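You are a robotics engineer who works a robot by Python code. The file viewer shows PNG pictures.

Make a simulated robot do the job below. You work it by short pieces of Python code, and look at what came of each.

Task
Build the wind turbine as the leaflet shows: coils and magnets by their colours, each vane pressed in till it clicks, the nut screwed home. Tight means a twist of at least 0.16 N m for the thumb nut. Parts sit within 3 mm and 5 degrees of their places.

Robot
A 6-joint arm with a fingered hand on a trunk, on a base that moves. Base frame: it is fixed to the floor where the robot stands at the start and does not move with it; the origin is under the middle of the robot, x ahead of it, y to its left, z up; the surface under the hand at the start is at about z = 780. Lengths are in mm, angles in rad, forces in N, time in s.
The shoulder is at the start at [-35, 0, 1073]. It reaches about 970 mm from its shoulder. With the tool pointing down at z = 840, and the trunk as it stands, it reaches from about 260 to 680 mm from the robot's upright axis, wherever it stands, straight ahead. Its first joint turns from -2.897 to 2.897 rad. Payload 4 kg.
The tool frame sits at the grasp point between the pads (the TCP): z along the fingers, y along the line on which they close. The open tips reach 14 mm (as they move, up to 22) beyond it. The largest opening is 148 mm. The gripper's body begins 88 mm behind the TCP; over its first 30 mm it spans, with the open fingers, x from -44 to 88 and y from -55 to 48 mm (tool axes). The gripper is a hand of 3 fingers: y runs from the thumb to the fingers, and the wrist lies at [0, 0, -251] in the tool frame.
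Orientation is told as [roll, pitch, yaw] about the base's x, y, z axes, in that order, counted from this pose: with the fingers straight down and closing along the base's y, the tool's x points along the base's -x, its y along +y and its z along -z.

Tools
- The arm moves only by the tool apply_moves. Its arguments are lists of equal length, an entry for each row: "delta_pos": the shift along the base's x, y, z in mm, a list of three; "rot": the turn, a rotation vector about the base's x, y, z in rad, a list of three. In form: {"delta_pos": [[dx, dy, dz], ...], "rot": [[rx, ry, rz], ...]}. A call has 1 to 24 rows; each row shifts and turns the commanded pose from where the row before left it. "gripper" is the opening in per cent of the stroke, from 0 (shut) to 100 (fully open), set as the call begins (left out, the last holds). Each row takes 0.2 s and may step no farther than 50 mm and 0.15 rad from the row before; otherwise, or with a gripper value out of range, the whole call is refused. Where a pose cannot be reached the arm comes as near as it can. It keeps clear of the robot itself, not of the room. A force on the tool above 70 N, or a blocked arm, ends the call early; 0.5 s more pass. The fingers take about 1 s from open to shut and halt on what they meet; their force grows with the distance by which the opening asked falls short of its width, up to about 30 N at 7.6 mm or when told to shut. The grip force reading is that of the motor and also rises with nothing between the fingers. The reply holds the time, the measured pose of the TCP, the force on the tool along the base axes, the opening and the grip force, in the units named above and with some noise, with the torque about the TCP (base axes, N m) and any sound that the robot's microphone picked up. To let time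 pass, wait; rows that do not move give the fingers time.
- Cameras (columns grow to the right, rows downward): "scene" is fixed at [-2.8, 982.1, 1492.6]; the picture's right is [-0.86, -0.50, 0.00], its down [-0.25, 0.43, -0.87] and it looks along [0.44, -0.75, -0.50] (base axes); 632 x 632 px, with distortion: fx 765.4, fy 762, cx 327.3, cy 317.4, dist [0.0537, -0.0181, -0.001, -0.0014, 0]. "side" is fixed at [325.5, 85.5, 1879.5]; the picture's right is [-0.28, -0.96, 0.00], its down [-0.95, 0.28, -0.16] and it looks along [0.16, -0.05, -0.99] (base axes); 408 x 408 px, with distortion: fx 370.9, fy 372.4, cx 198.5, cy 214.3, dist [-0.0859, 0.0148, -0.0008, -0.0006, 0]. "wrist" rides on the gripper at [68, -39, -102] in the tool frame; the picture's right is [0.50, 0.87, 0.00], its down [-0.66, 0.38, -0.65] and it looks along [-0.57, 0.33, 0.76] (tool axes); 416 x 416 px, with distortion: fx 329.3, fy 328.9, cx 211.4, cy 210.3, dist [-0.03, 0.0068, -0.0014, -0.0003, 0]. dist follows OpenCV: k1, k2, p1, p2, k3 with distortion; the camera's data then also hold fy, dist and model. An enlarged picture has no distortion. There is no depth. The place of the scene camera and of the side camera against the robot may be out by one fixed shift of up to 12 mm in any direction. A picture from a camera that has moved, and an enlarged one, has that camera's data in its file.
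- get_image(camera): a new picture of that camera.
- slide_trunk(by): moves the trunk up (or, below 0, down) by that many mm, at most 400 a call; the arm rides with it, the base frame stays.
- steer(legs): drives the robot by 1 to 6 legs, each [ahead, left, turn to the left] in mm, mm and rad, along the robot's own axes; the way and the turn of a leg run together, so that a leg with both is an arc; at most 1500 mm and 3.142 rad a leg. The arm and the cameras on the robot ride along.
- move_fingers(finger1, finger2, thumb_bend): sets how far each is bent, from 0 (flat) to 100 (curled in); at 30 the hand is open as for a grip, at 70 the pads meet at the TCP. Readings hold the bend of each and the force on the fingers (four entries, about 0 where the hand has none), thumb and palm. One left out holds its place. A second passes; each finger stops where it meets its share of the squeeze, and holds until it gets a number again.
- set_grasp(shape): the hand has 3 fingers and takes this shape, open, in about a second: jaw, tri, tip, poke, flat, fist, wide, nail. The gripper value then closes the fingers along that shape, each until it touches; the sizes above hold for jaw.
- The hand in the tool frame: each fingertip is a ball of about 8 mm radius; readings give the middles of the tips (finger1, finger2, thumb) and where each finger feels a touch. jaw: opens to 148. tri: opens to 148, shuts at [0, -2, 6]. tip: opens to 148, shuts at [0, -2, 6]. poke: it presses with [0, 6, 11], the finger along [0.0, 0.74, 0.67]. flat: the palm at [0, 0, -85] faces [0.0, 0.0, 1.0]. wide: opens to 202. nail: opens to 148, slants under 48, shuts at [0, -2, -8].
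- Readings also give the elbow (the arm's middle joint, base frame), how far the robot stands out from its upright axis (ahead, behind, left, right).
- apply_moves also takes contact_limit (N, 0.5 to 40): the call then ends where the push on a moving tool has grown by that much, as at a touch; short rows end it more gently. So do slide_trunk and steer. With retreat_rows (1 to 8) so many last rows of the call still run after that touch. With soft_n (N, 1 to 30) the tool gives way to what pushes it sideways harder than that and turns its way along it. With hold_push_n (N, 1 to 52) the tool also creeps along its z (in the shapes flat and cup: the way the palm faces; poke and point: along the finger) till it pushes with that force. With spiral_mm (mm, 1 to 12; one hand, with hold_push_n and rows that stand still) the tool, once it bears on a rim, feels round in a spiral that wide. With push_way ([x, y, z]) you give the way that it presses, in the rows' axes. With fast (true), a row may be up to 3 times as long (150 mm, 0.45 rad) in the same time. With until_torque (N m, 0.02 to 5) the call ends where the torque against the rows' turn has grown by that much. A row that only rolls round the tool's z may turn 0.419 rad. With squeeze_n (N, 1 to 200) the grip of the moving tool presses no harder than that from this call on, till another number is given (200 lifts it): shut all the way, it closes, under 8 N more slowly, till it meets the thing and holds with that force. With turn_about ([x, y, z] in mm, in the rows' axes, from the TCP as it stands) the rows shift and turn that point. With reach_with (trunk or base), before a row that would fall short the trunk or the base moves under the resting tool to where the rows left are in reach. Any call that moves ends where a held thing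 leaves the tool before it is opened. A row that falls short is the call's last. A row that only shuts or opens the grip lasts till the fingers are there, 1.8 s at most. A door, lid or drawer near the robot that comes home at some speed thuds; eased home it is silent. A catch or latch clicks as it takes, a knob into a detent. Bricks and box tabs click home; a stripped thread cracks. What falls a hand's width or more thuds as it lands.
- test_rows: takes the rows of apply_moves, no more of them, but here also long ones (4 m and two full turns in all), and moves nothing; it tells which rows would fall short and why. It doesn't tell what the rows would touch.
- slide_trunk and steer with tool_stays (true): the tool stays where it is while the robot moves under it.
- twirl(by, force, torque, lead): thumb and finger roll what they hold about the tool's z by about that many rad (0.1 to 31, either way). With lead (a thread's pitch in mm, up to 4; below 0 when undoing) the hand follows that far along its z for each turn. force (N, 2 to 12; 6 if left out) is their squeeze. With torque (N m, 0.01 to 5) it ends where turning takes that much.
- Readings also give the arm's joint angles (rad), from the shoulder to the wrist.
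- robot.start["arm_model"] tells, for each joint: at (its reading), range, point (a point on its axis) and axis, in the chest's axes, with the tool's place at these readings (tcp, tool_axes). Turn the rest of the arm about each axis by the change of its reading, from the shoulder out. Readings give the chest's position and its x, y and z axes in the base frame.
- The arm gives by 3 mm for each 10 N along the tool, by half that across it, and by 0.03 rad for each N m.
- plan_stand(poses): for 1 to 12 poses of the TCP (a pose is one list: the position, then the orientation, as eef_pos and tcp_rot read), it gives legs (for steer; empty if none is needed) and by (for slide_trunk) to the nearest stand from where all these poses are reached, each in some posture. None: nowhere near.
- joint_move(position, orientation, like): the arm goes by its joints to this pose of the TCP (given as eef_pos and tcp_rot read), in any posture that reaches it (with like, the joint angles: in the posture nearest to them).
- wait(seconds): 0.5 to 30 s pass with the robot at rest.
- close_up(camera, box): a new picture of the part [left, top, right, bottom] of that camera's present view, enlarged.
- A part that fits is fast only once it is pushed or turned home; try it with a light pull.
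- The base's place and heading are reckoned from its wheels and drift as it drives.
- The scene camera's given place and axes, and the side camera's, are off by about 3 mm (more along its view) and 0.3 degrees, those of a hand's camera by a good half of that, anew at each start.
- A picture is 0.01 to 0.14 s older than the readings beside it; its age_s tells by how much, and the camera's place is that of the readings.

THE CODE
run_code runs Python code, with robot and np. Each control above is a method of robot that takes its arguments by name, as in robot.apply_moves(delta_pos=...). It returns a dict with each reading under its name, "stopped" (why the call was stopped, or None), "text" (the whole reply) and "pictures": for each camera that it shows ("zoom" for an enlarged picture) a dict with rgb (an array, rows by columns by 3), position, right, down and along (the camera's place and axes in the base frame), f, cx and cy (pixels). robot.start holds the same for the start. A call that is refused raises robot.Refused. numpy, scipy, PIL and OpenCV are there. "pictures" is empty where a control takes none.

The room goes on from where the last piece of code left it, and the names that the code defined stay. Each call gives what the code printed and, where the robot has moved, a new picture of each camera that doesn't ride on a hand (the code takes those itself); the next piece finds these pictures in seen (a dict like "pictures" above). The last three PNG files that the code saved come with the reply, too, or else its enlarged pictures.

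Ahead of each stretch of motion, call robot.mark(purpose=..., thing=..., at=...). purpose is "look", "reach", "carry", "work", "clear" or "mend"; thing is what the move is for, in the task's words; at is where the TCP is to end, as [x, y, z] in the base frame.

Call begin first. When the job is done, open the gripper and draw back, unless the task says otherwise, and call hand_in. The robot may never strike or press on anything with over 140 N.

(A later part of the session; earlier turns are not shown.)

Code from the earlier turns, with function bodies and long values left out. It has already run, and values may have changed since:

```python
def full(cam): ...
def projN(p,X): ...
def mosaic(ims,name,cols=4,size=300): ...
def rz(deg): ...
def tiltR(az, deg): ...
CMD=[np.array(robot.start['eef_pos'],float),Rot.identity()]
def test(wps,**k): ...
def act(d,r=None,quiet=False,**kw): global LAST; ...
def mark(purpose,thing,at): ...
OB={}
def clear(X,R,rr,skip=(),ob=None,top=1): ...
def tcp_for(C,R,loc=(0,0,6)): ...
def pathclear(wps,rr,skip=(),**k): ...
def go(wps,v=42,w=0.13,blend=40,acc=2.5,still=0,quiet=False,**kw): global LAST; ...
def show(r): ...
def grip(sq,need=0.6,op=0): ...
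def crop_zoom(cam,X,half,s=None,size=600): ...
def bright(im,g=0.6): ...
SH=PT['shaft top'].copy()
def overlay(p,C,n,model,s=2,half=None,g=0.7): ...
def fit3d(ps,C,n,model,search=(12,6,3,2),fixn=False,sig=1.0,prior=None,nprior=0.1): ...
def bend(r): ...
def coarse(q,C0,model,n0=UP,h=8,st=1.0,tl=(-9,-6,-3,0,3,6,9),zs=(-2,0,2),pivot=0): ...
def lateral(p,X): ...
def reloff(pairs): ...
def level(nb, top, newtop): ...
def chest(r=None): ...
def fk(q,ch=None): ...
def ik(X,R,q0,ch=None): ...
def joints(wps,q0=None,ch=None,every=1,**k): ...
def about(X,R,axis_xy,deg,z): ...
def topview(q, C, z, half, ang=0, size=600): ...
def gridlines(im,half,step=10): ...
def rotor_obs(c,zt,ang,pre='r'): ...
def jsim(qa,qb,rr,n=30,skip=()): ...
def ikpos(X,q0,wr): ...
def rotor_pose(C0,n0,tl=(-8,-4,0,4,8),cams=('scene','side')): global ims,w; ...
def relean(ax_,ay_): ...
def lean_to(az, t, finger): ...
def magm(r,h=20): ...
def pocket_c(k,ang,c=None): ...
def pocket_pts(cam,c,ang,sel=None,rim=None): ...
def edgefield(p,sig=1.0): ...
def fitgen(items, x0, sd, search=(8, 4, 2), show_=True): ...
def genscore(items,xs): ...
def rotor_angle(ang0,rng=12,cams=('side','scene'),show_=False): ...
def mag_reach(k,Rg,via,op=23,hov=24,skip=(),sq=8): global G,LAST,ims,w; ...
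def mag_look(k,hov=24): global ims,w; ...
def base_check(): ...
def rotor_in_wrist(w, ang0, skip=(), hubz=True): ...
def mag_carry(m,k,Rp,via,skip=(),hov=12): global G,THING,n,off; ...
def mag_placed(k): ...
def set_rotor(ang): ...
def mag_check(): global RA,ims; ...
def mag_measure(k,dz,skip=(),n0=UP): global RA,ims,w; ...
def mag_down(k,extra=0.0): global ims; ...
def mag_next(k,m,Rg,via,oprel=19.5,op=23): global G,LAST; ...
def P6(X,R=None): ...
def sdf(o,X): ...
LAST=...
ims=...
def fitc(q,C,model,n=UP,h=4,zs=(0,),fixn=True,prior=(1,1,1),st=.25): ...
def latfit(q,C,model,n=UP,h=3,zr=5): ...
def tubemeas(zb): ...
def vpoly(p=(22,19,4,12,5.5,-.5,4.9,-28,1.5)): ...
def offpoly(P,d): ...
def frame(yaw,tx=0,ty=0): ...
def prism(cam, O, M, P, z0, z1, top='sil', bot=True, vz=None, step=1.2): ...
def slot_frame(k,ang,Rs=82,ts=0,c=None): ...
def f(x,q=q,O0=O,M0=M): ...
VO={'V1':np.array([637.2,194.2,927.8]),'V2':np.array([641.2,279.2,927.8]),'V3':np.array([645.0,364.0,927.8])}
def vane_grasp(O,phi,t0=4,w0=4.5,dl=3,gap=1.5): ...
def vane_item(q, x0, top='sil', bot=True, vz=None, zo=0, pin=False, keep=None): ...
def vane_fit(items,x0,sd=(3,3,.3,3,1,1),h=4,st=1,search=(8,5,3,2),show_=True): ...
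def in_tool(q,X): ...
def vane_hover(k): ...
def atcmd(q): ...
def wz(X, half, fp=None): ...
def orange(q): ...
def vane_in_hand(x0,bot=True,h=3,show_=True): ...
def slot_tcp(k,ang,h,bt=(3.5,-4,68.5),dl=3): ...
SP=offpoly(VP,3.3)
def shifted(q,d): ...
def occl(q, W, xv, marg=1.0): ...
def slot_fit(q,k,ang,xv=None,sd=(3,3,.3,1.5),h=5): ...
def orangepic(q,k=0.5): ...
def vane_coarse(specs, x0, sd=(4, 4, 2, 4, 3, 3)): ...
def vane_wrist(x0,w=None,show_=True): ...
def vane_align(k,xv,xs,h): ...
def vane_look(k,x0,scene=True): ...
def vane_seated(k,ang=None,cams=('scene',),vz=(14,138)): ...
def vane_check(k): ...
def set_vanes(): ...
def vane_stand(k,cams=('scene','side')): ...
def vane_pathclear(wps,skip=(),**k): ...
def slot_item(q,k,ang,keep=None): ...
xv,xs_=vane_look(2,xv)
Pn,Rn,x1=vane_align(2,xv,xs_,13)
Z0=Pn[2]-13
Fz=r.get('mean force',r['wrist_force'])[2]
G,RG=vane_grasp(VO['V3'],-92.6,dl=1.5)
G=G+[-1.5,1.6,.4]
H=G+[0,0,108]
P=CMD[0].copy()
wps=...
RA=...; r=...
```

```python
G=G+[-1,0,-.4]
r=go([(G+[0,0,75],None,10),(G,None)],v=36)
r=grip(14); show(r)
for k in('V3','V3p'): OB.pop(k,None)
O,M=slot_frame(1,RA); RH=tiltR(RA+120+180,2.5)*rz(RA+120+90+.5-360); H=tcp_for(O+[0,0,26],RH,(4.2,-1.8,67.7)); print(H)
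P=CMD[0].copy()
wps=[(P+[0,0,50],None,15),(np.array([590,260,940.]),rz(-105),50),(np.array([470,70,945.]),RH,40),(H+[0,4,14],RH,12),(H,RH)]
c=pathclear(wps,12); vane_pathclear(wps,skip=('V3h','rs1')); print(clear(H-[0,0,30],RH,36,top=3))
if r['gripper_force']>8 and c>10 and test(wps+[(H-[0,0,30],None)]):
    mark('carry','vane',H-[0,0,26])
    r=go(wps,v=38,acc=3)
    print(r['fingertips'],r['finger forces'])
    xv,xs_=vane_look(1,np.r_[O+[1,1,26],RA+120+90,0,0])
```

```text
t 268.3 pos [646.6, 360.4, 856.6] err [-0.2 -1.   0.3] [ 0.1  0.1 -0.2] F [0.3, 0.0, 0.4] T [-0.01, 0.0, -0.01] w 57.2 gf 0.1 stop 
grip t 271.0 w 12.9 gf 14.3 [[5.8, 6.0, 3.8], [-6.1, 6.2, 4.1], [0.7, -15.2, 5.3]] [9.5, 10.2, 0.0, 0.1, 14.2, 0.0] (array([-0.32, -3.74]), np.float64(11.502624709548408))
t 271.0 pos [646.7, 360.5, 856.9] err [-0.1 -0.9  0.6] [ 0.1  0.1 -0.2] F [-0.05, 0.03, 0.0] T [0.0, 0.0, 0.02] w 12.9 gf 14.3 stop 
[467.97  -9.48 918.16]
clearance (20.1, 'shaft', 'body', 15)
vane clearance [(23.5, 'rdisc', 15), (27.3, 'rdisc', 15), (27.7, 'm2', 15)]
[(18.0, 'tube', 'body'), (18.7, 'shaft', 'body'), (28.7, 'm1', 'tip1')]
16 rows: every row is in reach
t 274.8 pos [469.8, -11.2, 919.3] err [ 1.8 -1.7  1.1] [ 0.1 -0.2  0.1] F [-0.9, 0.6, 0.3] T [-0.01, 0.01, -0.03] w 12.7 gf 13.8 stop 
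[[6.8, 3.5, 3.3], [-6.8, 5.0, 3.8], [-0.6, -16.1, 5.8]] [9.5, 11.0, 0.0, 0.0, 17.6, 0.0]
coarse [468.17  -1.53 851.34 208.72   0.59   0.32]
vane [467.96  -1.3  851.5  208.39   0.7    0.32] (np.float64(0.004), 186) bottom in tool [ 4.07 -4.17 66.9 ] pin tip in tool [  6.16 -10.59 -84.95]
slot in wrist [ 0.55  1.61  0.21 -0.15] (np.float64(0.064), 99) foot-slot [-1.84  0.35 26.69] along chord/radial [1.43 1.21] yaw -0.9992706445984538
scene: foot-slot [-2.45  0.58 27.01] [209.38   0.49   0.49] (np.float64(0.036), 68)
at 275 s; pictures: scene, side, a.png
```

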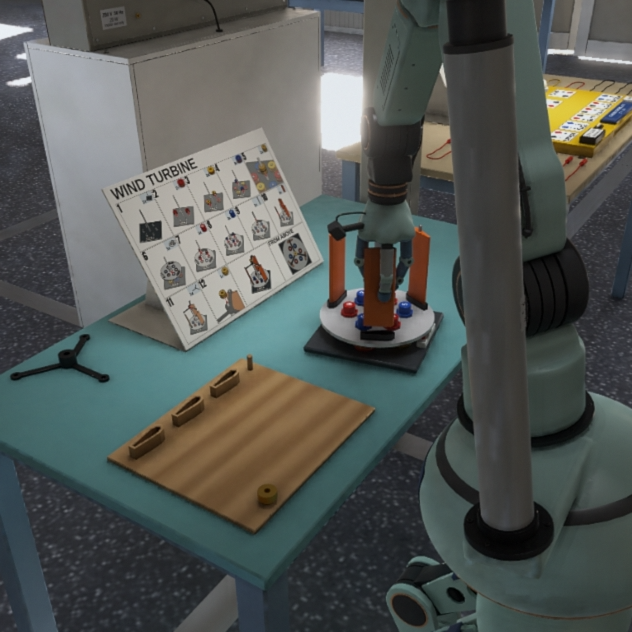

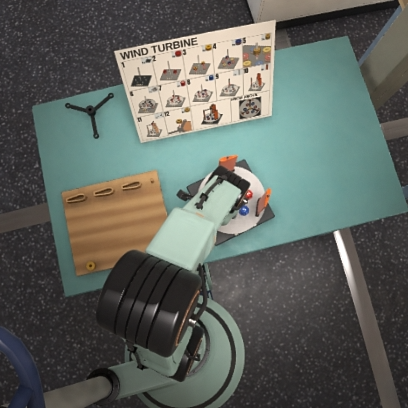

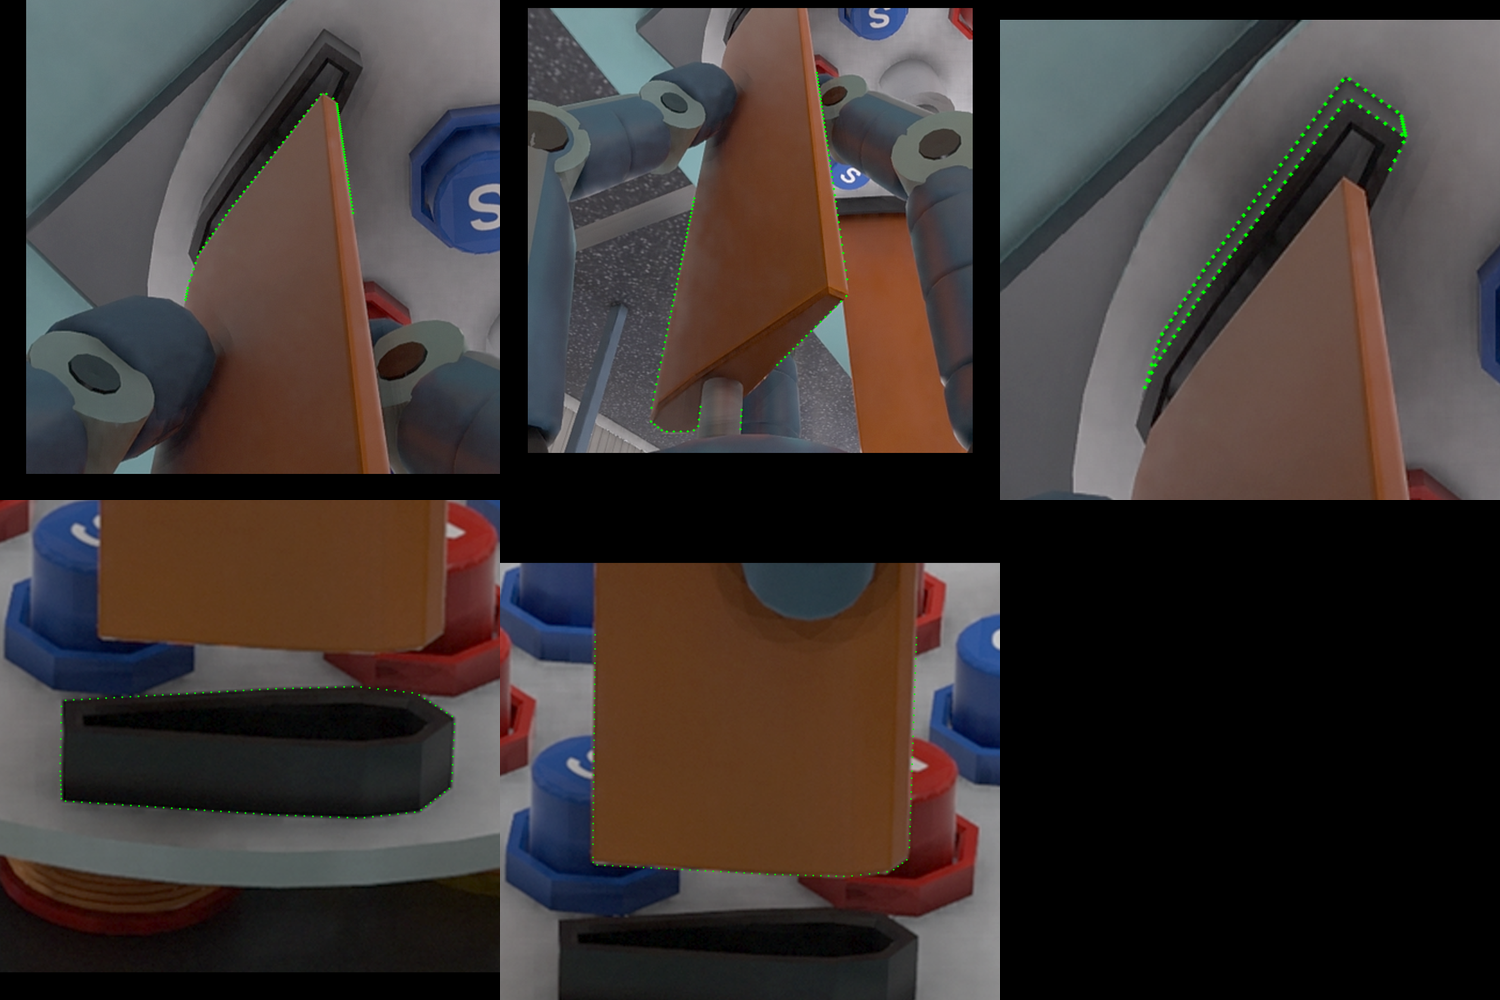

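```python
xv2=xv.copy(); xv2[:2]+=[-.3,.1]; xv2[3]+=.3
Pn,Rn,x1=vane_align(1,xv2,xs_,17); Z0=Pn[2]-17; print(clear(Pn-[0,0,21],Rn,36,top=2))
mark('work','vane',Pn-[0,0,17])
r=go([(Pn,Rn,2),(Pn-[0,0,21],None)],v=3.5,acc=.5,contact_limit=9)
print('left to go',r['eef_pos'][2]-Z0,r['finger forces'],r['fingertips'],r.get('heard'))
if r.get('heard'):
    r=act([[0,0,3],[0,0,3.5],[0,0,0],[0,0,0]])
```

```text
[(16.5, 'tube', 'body'), (17.5, 'shaft', 'body')]
t 277.1 pos [470.1, -10.8, 889.5] err [ 0.7 -0.5  2.1] [0.  0.1 0.1] F [-0.9, 1.7, 6.9] T [0.02, 0.01, 0.0] w 12.9 gf 14.0 stop 
    {'heard': 'snap'}
left to go -1.9158827535565024 [10.0, 11.5, 0.0, 0.0, 19.0, 0.0] [[6.8, 3.5, 3.3], [-6.0, 4.2, 3.8], [-0.6, -16.1, 5.8]] snap
t 278.0 pos [470.5, -12.6, 893.8] err [ 1.1 -2.3 -0.1] [0.  0.1 0.1] F [0.56, -1.08, -2.25] T [-0.03, 0.01, 0.05] w 12.9 gf 14.1 stop
at 278 s; pictures: scene, side
```

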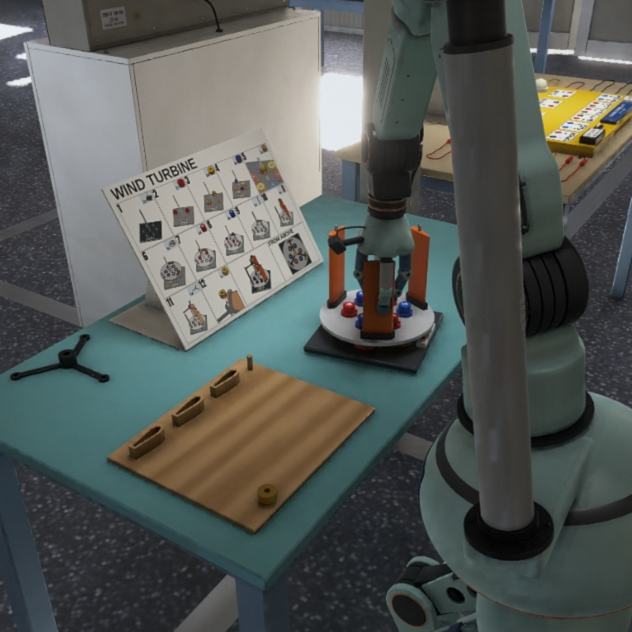

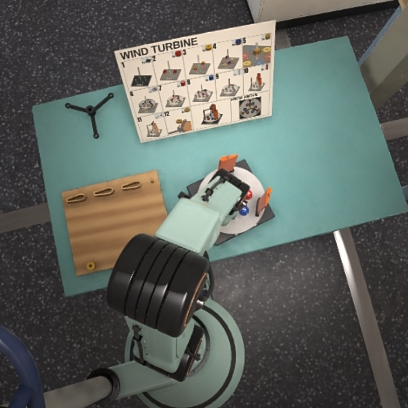

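```python
SPC=np.array([911.2,263.9,780.7])
q=crop_zoom('side',SPC,105,size=1000); q2=crop_zoom('scene',SPC,100,size=1000)
mosaic([gridlines(bright(topview(q,SPC,785.7,100,size=1000),.5),100,10),bright(q2['rgb'],.5)],'a.png',2,900)
q3=crop_zoom('scene',SPC+[0,0,10],35,size=700); q4=crop_zoom('side',SPC+[0,0,10],35,size=700); q5=crop_zoom('scene',[828.4,268.4,785],30,size=700)
mosaic([bright(a['rgb'],.45) for a in(q3,q4,q5)],'b.png',3,600)
p=robot.close_up(camera='side',box=[135,75,215,150])['pictures']['zoom']; p2=robot.close_up(camera='side',box=[205,65,280,140])['pictures']['zoom']
mosaic([p['rgb'],p2['rgb']],'c.png',2,700)
print(OB['leaf'],OB['leafbase'])
```

```text
('l', array([ 739.22, -281.46,  784.26]), array([0.06, 1.  , 0.01]), array([ 0.5 , -0.04,  0.86]), array([-0.86,  0.05,  0.5 ]), np.float64(420.6639969093576), np.float64(298.426158789854)) ('b', array([870., -72.]), (105, 215, -3.7), 780, 787)
at 278 s; pictures: a.png, b.png, c.png
```

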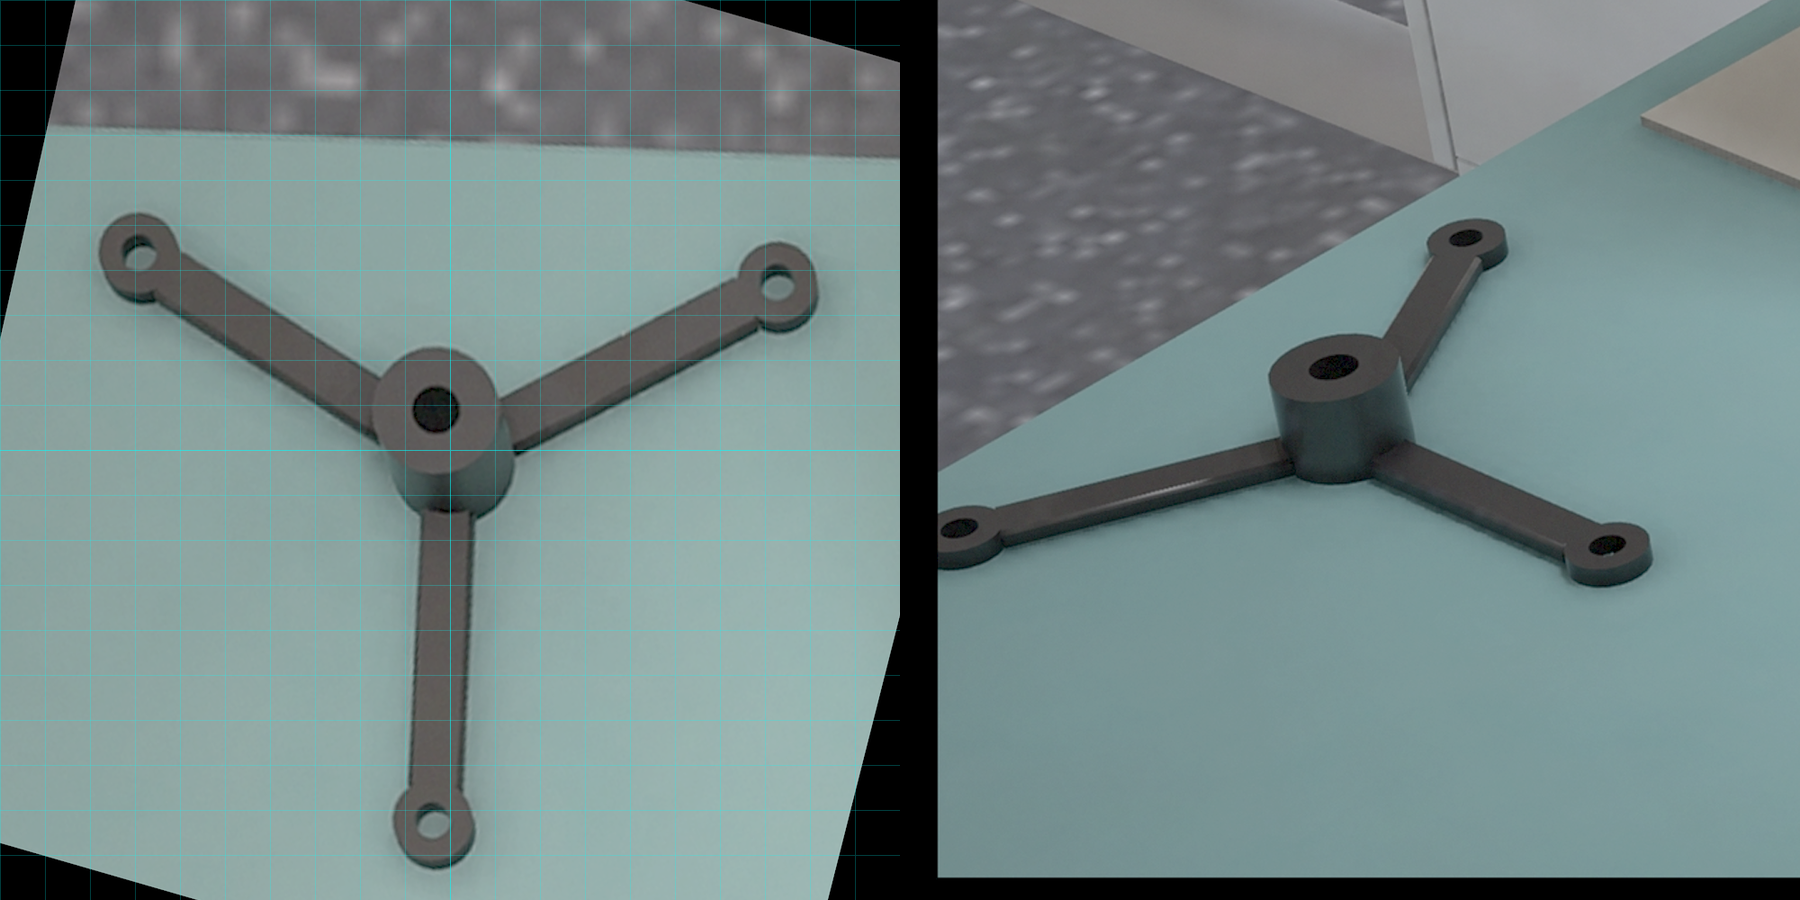

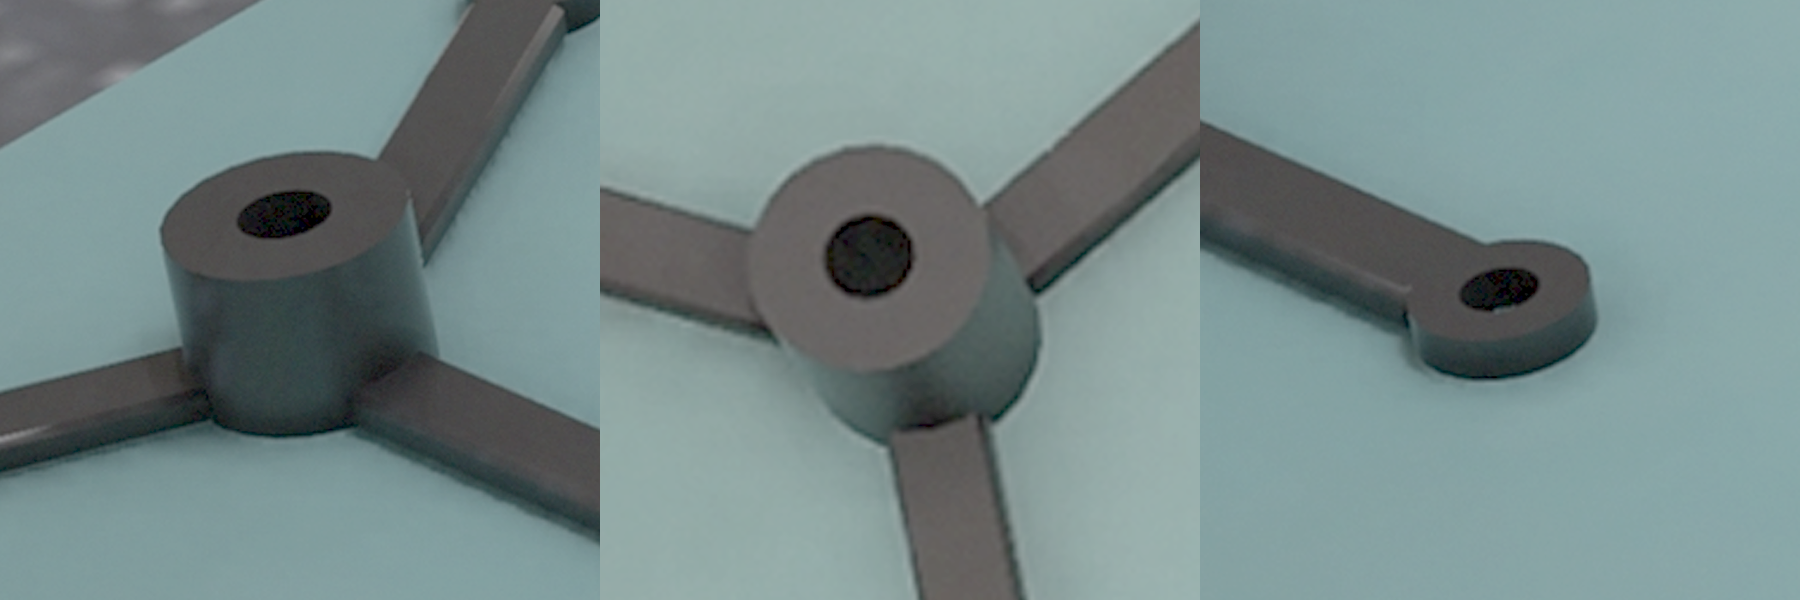

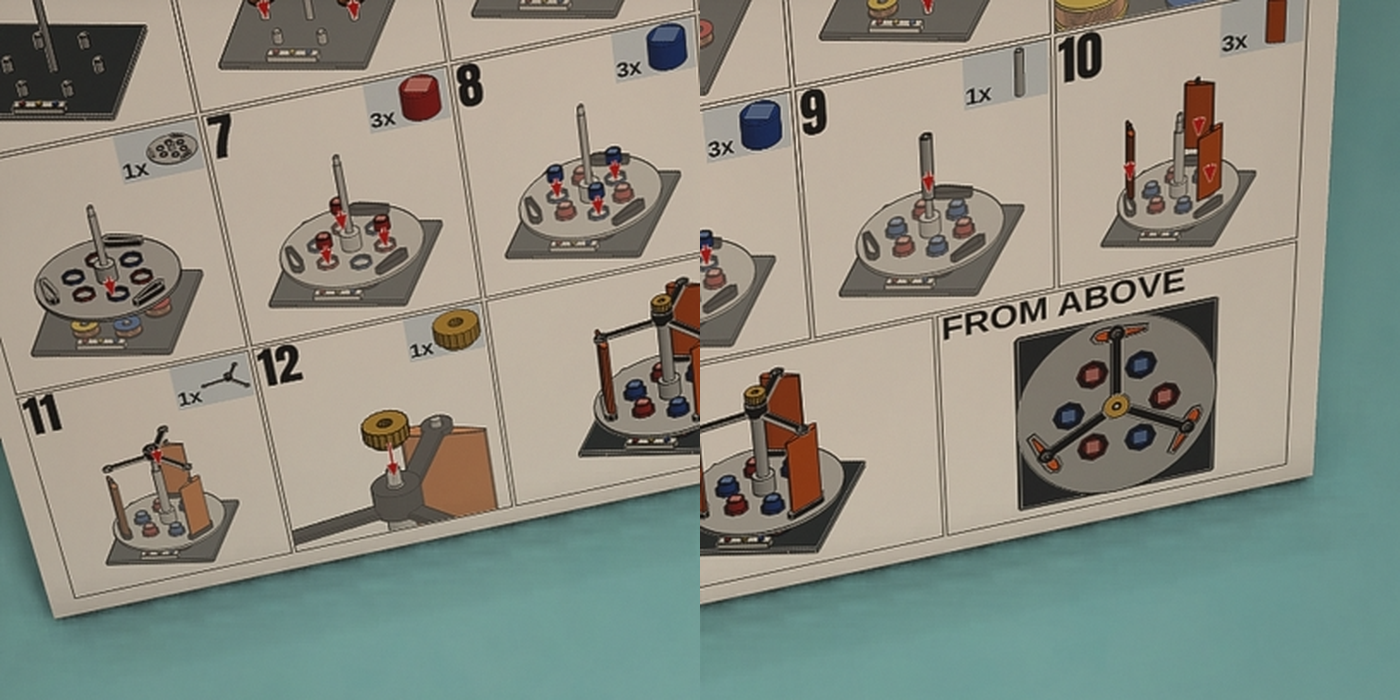

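```python
def spider_item(q,x0,hub=True,arms=(0,1,2),holes=True,keep=None,armedges=True):
    M0=frame(*x0[3:6]); O0=np.array(x0[:3]); c=M0.T@(q['position']-O0); X=[];T=[]
    def arc(cx,r,z,th): X.append(np.c_[cx[0]+r*np.cos(th),cx[1]+r*np.sin(th),np.full(len(th),z)]); T.append(np.c_[-np.sin(th),np.cos(th),0*th])
    ad=lambda a,b: np.abs((a-b+np.pi)%(2*np.pi)-np.pi)
    th=np.radians(np.arange(0,360,6.)); a0=np.arctan2(c[1],c[0])
    if hub:
        arc((0,0),5.2,22,th[::2]); arc((0,0),13.95,22,th)
        for s in(1,-1):
            a=a0+s*np.arccos(14/np.hypot(*c[:2])); z=np.linspace(7,20,10); X.append(np.c_[np.tile(14*np.array([np.cos(a),np.sin(a)]),(10,1)),z]); T.append(np.tile([0,0,1.],(10,1)))
        m=(ad(th,a0)<1.3)&(np.min([ad(th,k*2*np.pi/3) for k in range(3)],0)>.6); arc((0,0),14,0,th[m])
    for k in arms:
        b=k*2*np.pi/3; e=np.array([np.cos(b),np.sin(b)]); n=np.array([-e[1],e[0]]); ce=82*e; a1=np.arctan2(*(c[:2]-ce)[::-1]); t=th[::2]; fr=ad(t,b+np.pi)>.95
        arc(ce,9,5,t[fr&(ad(t,a1)>1.65)]); arc(ce,9,0,t[fr&(ad(t,a1)<1.45)])
        if holes: arc(ce,3.8,5,th[::3])
        if armedges:
            for s in(1,-1):
                z=.3 if (c[:2]@n*s)>6 else 4.7; rr=np.linspace(34,68,12); X.append(np.c_[np.outer(rr,e)+s*5.8*n,np.full(12,z)]); T.append(np.tile([*e,0],(12,1)))
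    X=np.vstack(X);T=np.vstack(T)
    if keep: m=keep(X); X=X[m];T=T[m]
    def f(x):
        M=frame(*x[3:6]); return x[:3]+X@M.T,T@M.T
    return (q,f)
ims.clear(); x0=np.r_[SPC,57.3,0,0]
qa=crop_zoom('side',SPC,105,size=1000); qb=crop_zoom('scene',SPC,105,size=1000)
xsp,e=vane_fit([spider_item(qa,x0),spider_item(qb,x0)],x0,sd=(2,2,1,2,.3,.3),h=2,search=(14,8,5,3)); print(xsp,e)
mosaic(ims,'a.png',2,800)
VPL=[0,1,2]; set_vanes()
P=CMD[0].copy()
for lean in (0,2,3,5):
    RG=tiltR(187,lean)*rz(-112.7); G=tcp_for(SPC+[0,0,15.5],RG); H=G+[-4,0,50]
    wps=[(np.array([P[0],P[1],1012.]),None,20),(np.array([640,170,990.]),rz(-135),50),(H+[-45,-3,35],RG,40),(H,RG)]
    print(lean,end=' '); test(wps+[(G,None)])
pathclear(wps,32,skip=('W1p',))
```

```text
[910.63 264.05 780.81  57.36   0.12  -0.02] (np.float64(0.096), 345)
0 20 rows: every row is in reach
2 20 rows: every row is in reach
3 20 rows: every row is in reach
5 20 rows: every row is in reach
clearance (7.3, 'W1', 'tip1', 0)
at 278 s; pictures: scene, side, a.png
```

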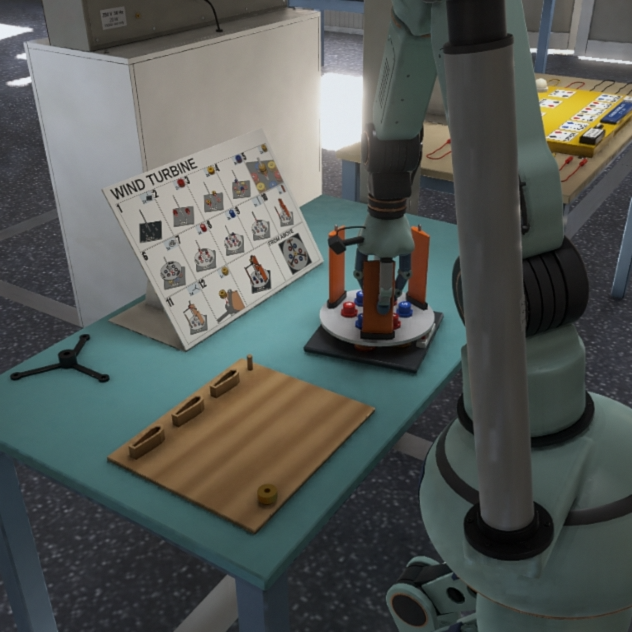

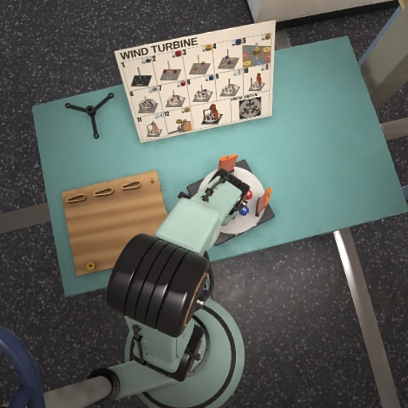

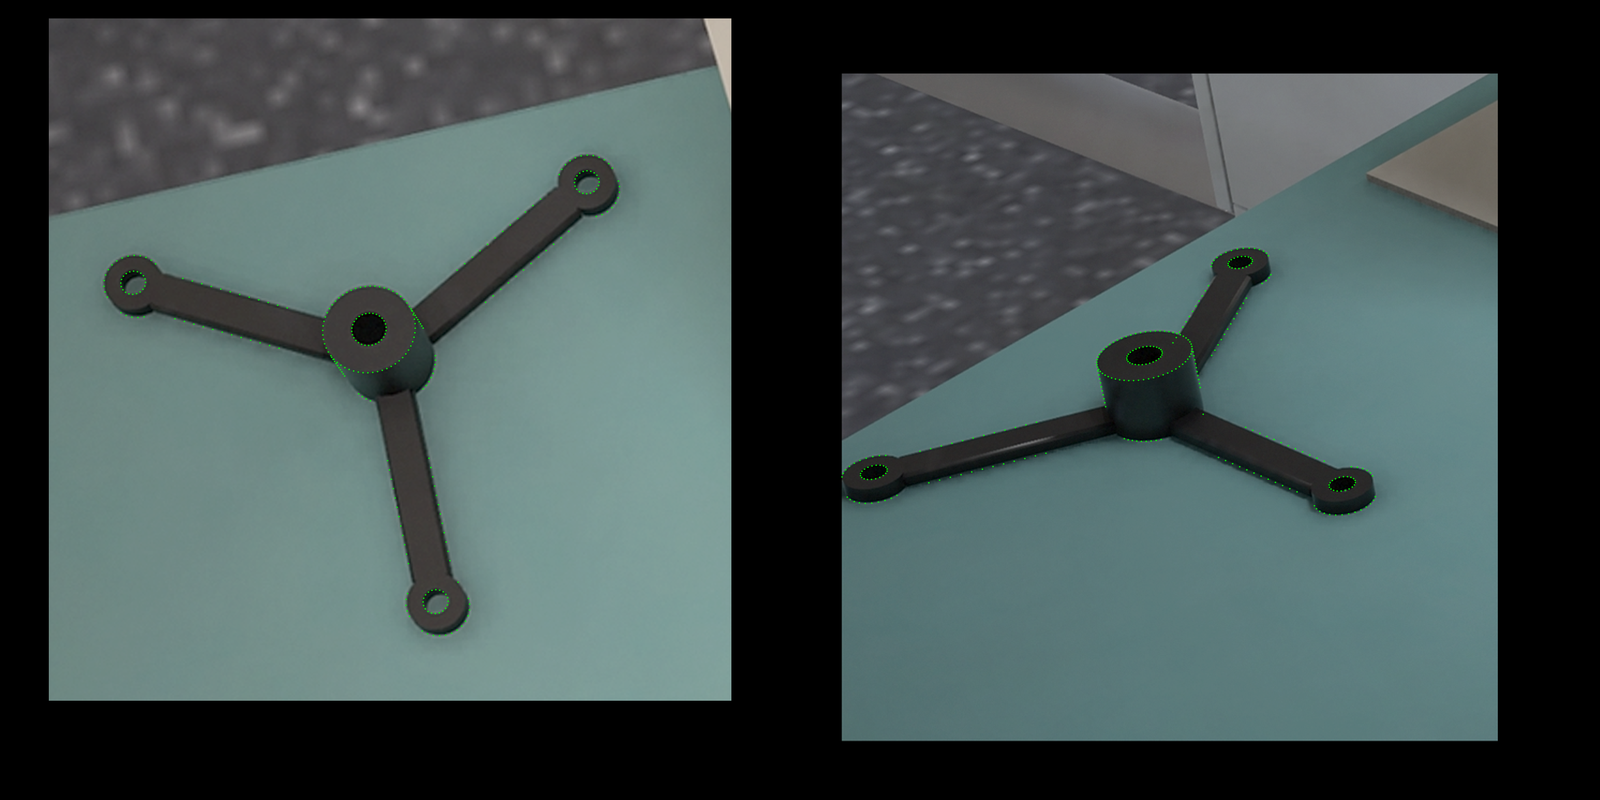

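```python
SPC=np.r_[xsp[:2],780.7]
RG=rz(-112.7); G=tcp_for(SPC+[0,0,15.5],RG)+[-1,1.3,0]; H=G+[-1,0,42]
wps=[(np.array([P[0],P[1],1014.]),None,20),(np.array([640,170,990.]),rz(-135),50),(H+[-45,-3,35],RG,40),(H,RG)]
pathclear(wps,36,skip=('W1p','W1')); pathclear(wps,36,skip=('W1p',))
if test(wps+[(G,None),(G-[0,0,4],None)]):
    mark('clear','vane',wps[0][0])
    act([[0,0,-2.5],[0,0,0]],gripper=30,quiet=True); print(LAST['gripper_width'],LAST['finger forces'],LAST['time_s'])
    mark('reach','spider',G)
    r=go(wps,gripper=34); print(r['joint angles'])
    ims.clear(); q=wz(SPC+[0,0,5],95); x0=xsp.copy()
    x,e=vane_fit([spider_item(q,x0,arms=(),hub=True)],x0,sd=(3,3,1.5,.01,.3,.3),h=4,search=(10,6,4,2)); print(x,e,x[:3]-CMD[0])
    mosaic(ims+[bright(full('wrist')['rgb'],.7)],'a.png',2,700)
    ims.clear(); RA=rotor_angle(RA); set_rotor(RA); set_vanes(); [vane_stand(k) for k in range(3)]; mosaic(ims,'b.png',3,450)
```

```text
clearance (18.2, 'shaft', 'body', 0)
clearance (9.3, 'W1', 'tip1', 0)
20 rows: every row is in reach
41.7 [0.1, 0.0, 0.0, 0.0, 0.1, 0.0] 278.9
t 283.2 pos [908.5, 264.9, 844.3] err [-0.1 -0.4  0.1] [-0.  -0.1 -0.1] F [0.1, -0.3, 0.4] T [0.01, -0.04, -0.01] w 49.4 gf 0.0 stop 
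[-0.124, 1.073, 0.0, 0.621, -0.023, 1.278, 0.529]
[909.95 267.56 779.22  57.36   0.03   0.05] (np.float64(0.003), 108) [  1.32   2.21 -64.98]
rotor angle [-0.18] (np.float64(0.235), 235)
vane 0 foot off [ 0.33 -0.95 -0.26] yaw 0.4476973433264533 lean [-0.37  0.49] pin off [-0.64  0.34 -0.27] (np.float64(0.048), 126)
vane 1 foot off [-0.42  0.26  0.19] yaw -0.4941897162185569 lean [0.  0.1] pin off [-0.42  0.52  0.19] (np.float64(0.054), 147)
vane 2 foot off [-0.48  0.48  0.28] yaw -0.5996164065074367 lean [-0.08  0.08] pin off [-0.69  0.68  0.28] (np.float64(0.052), 95)
at 283 s; pictures: scene, side, a.png, b.png
```

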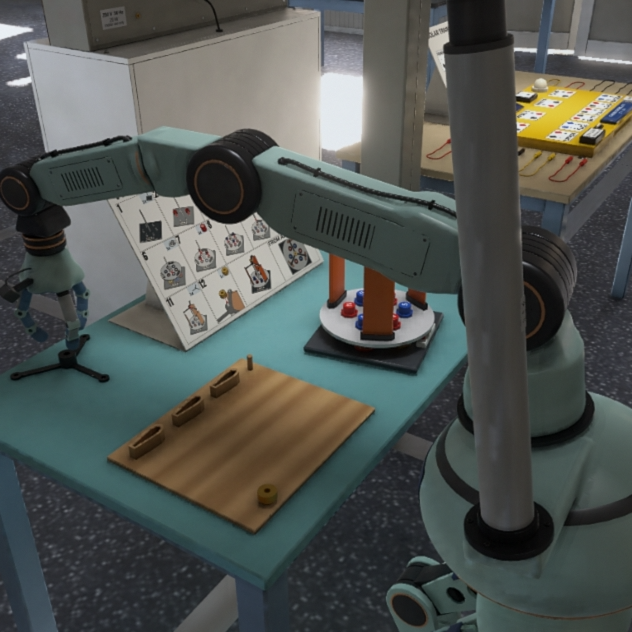

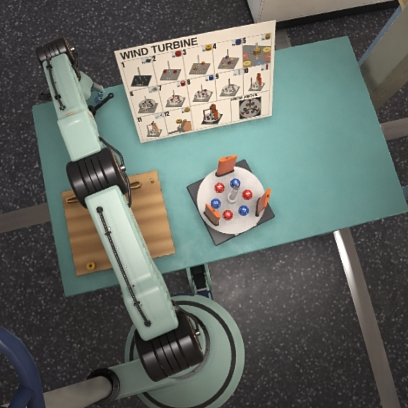

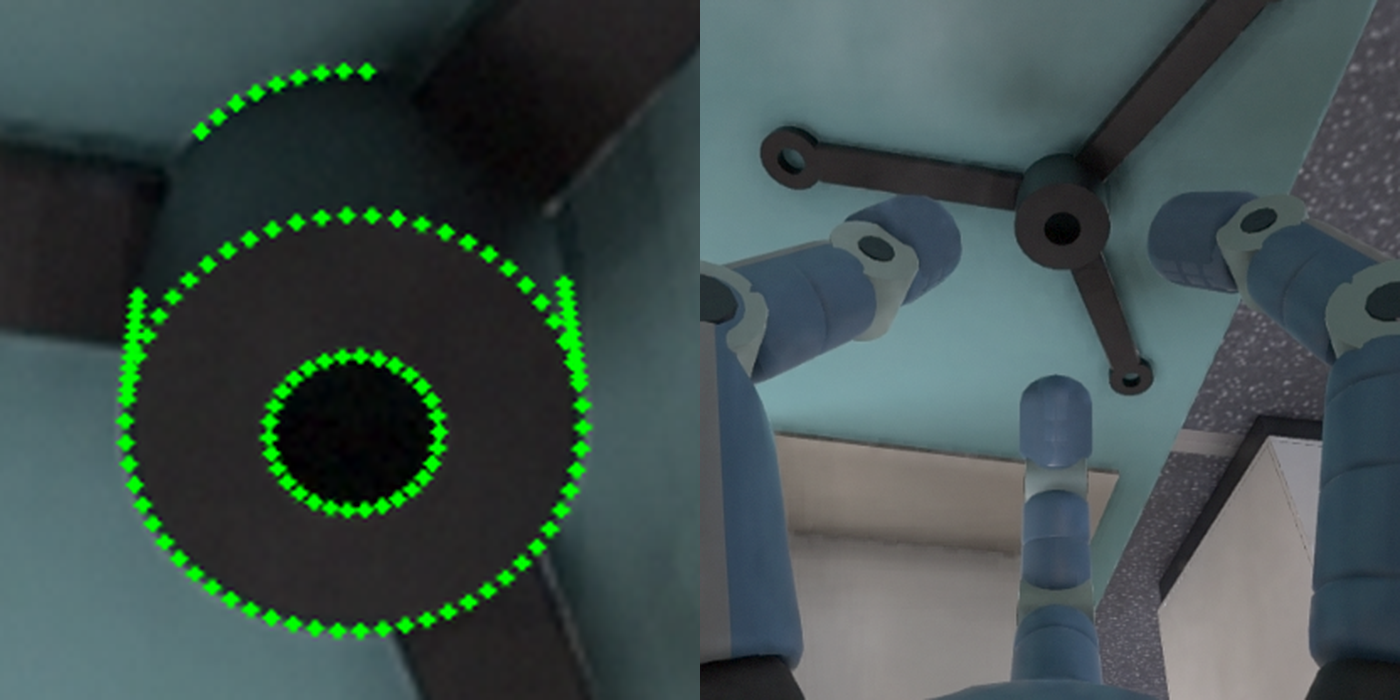

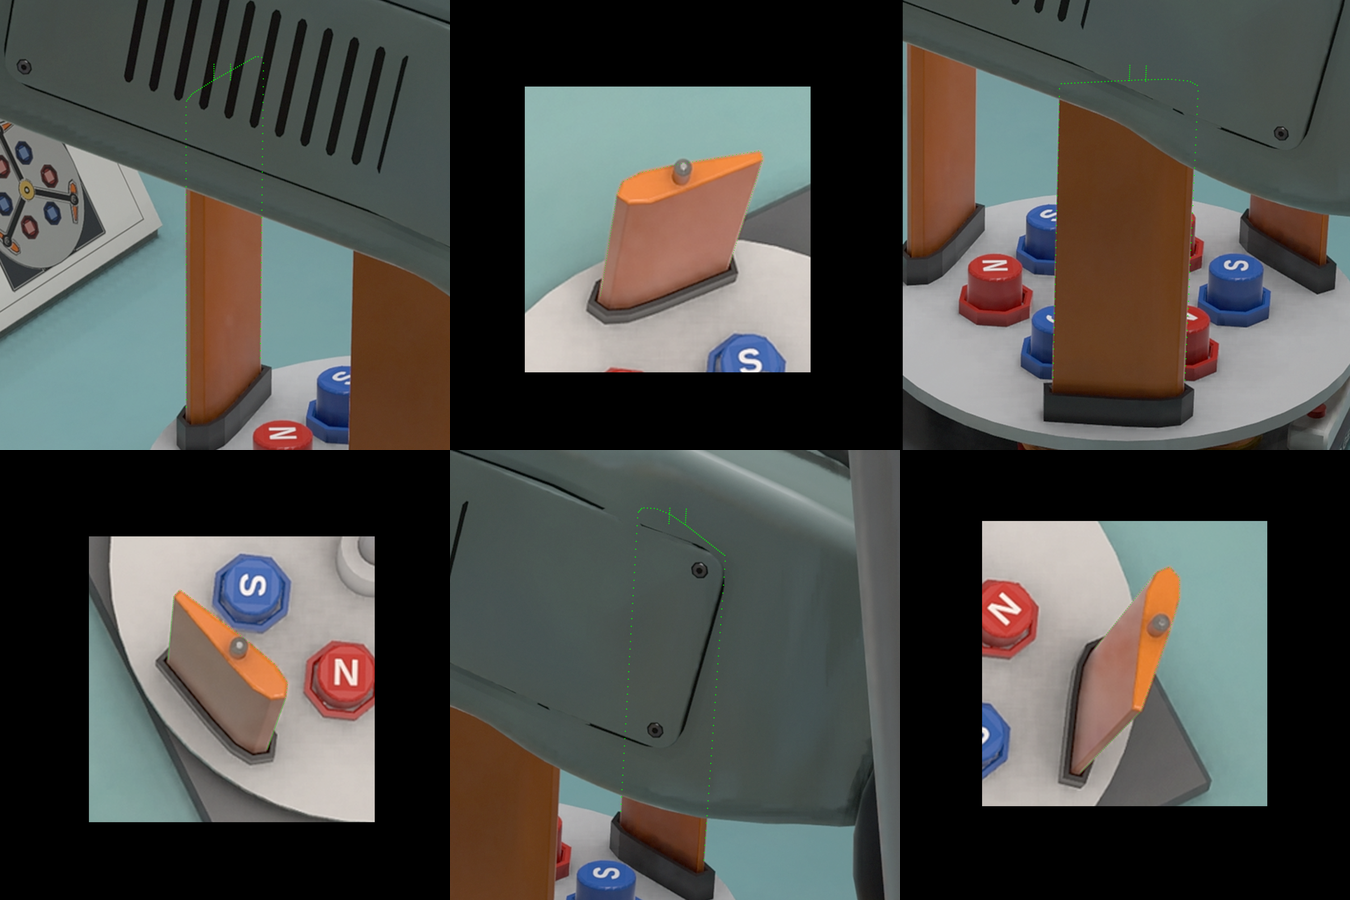

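```python
ims.clear(); q=wz(SPC+[0,0,5],110)
def infov(q,x,m=6):
    M=frame(*x[3:6])
    def k(X):
        u=projN(q,x[:3]+X@M.T); H_,W_=q['rgb'].shape[:2]; return (u[:,0]>m)&(u[:,0]<W_-m)&(u[:,1]>m)&(u[:,1]<H_-m)
    return k
x,e=vane_fit([spider_item(q,x,armedges=False,keep=infov(q,x))],x,sd=(3,3,2,2,.5,.5),h=0,search=(14,8,4,2)); print(x,e,x[:3]-CMD[0])
qq=crop_zoom('side',[*SH[:2],860],110,size=900)
mosaic(ims+[bright(qq['rgb'],.8)],'a.png',2,900)
```

```text
[909.82 267.89 779.7   57.66   0.27  -0.13] (np.float64(0.13), 146) [  1.19   2.54 -64.5 ]
at 283 s; pictures: a.png
```

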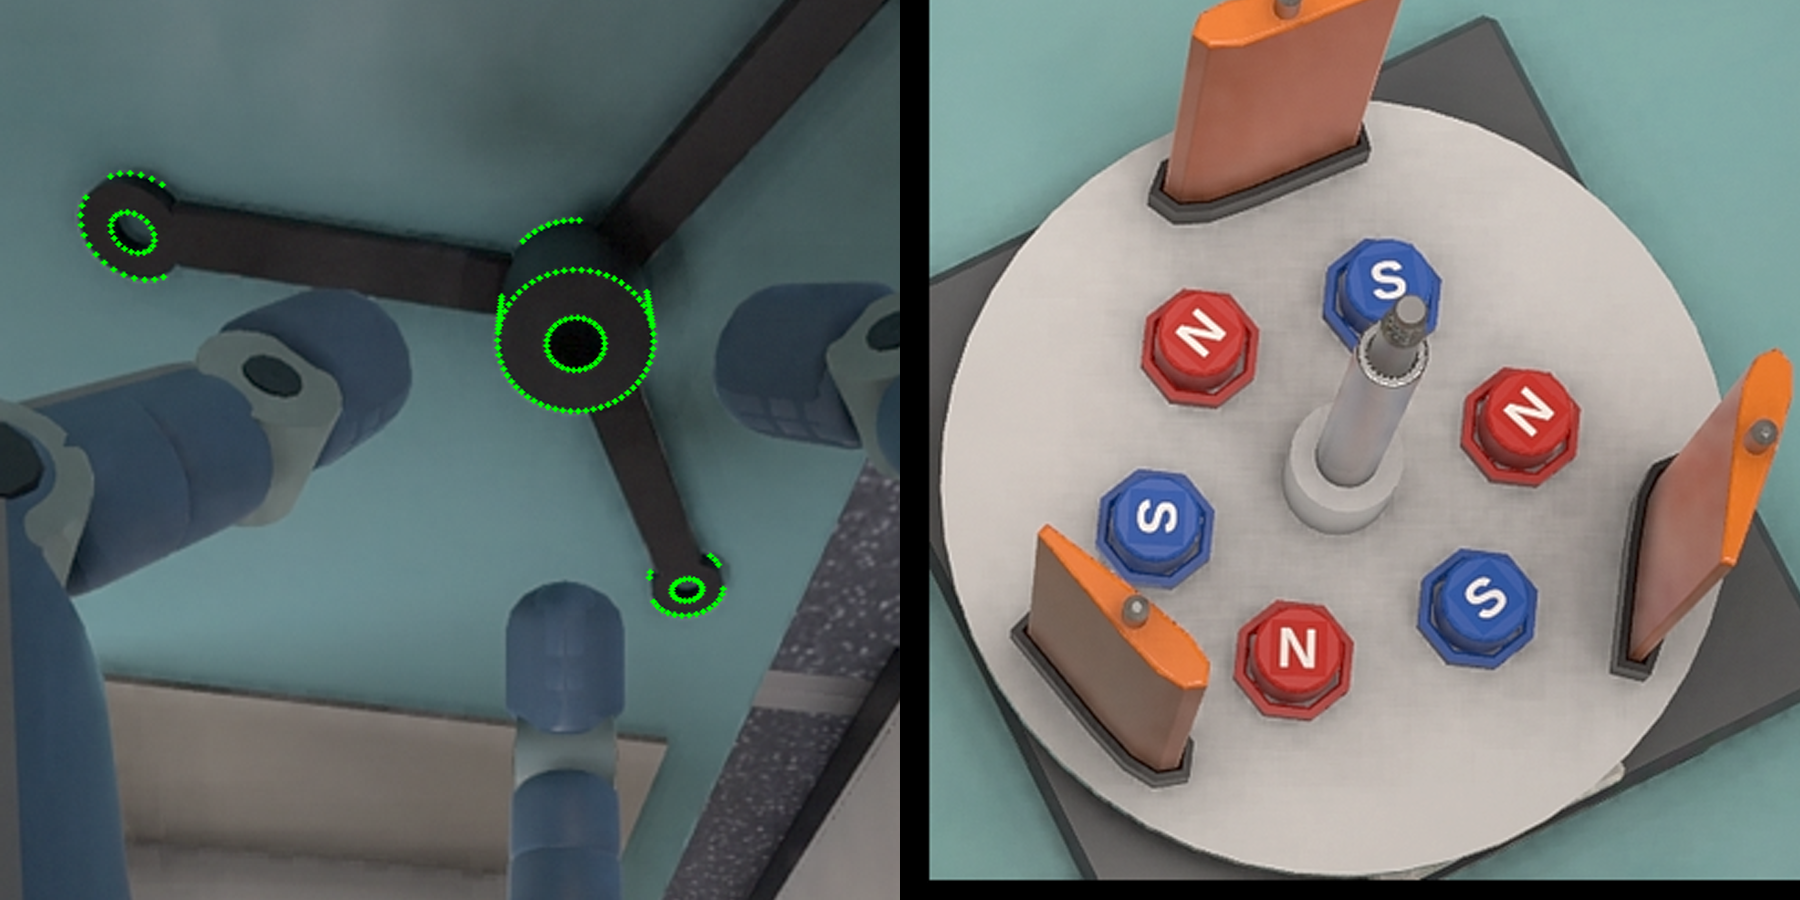

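```python
G=np.array([x[0],x[1],x[2]+.3+15.2+6])
if test([(G+[0,0,20],None,8),(G,None)]):
    r=go([(G+[0,0,20],None,8),(G,None)],v=20)
    r=grip(12); show(r); print(r['touch'])
    ims.clear(); q=wz(SPC+[0,0,5],110); x0=x.copy()
    mosaic([bright(q['rgb'],.6),bright(crop_zoom('scene',SPC+[0,0,20],100,size=800)['rgb'],.6)],'a.png',2,800)
```

```text
4 rows: every row is in reach
t 284.5 pos [910.7, 267.2, 800.6] err [ 0.9 -0.7 -0.6] [ 0.  -0.3 -0.1] F [0.0, 0.2, 0.4] T [-0.02, -0.03, 0.0] w 49.4 gf 0.0 stop 
grip t 286.2 w 23.6 gf 12.1 [[15.6, 8.6, 6.5], [-17.4, 8.4, 6.1], [0.1, -18.9, 4.3]] [10.9, 11.0, 0.0, 0.0, 10.8, 0.0] (array([-0.85, -0.25]), np.float64(18.67595921189721))
t 286.2 pos [910.6, 267.2, 800.6] err [ 0.8 -0.7 -0.6] [ 0.  -0.3 -0.1] F [0.01, -0.02, 0.16] T [0.0, 0.0, 0.01] w 23.6 gf 12.1 stop 
[[10.9, 6.9, 6.6], [-12.0, 6.0, 6.6], [-0.2, -13.5, 4.6]]
at 286 s; pictures: scene, side, a.png
```

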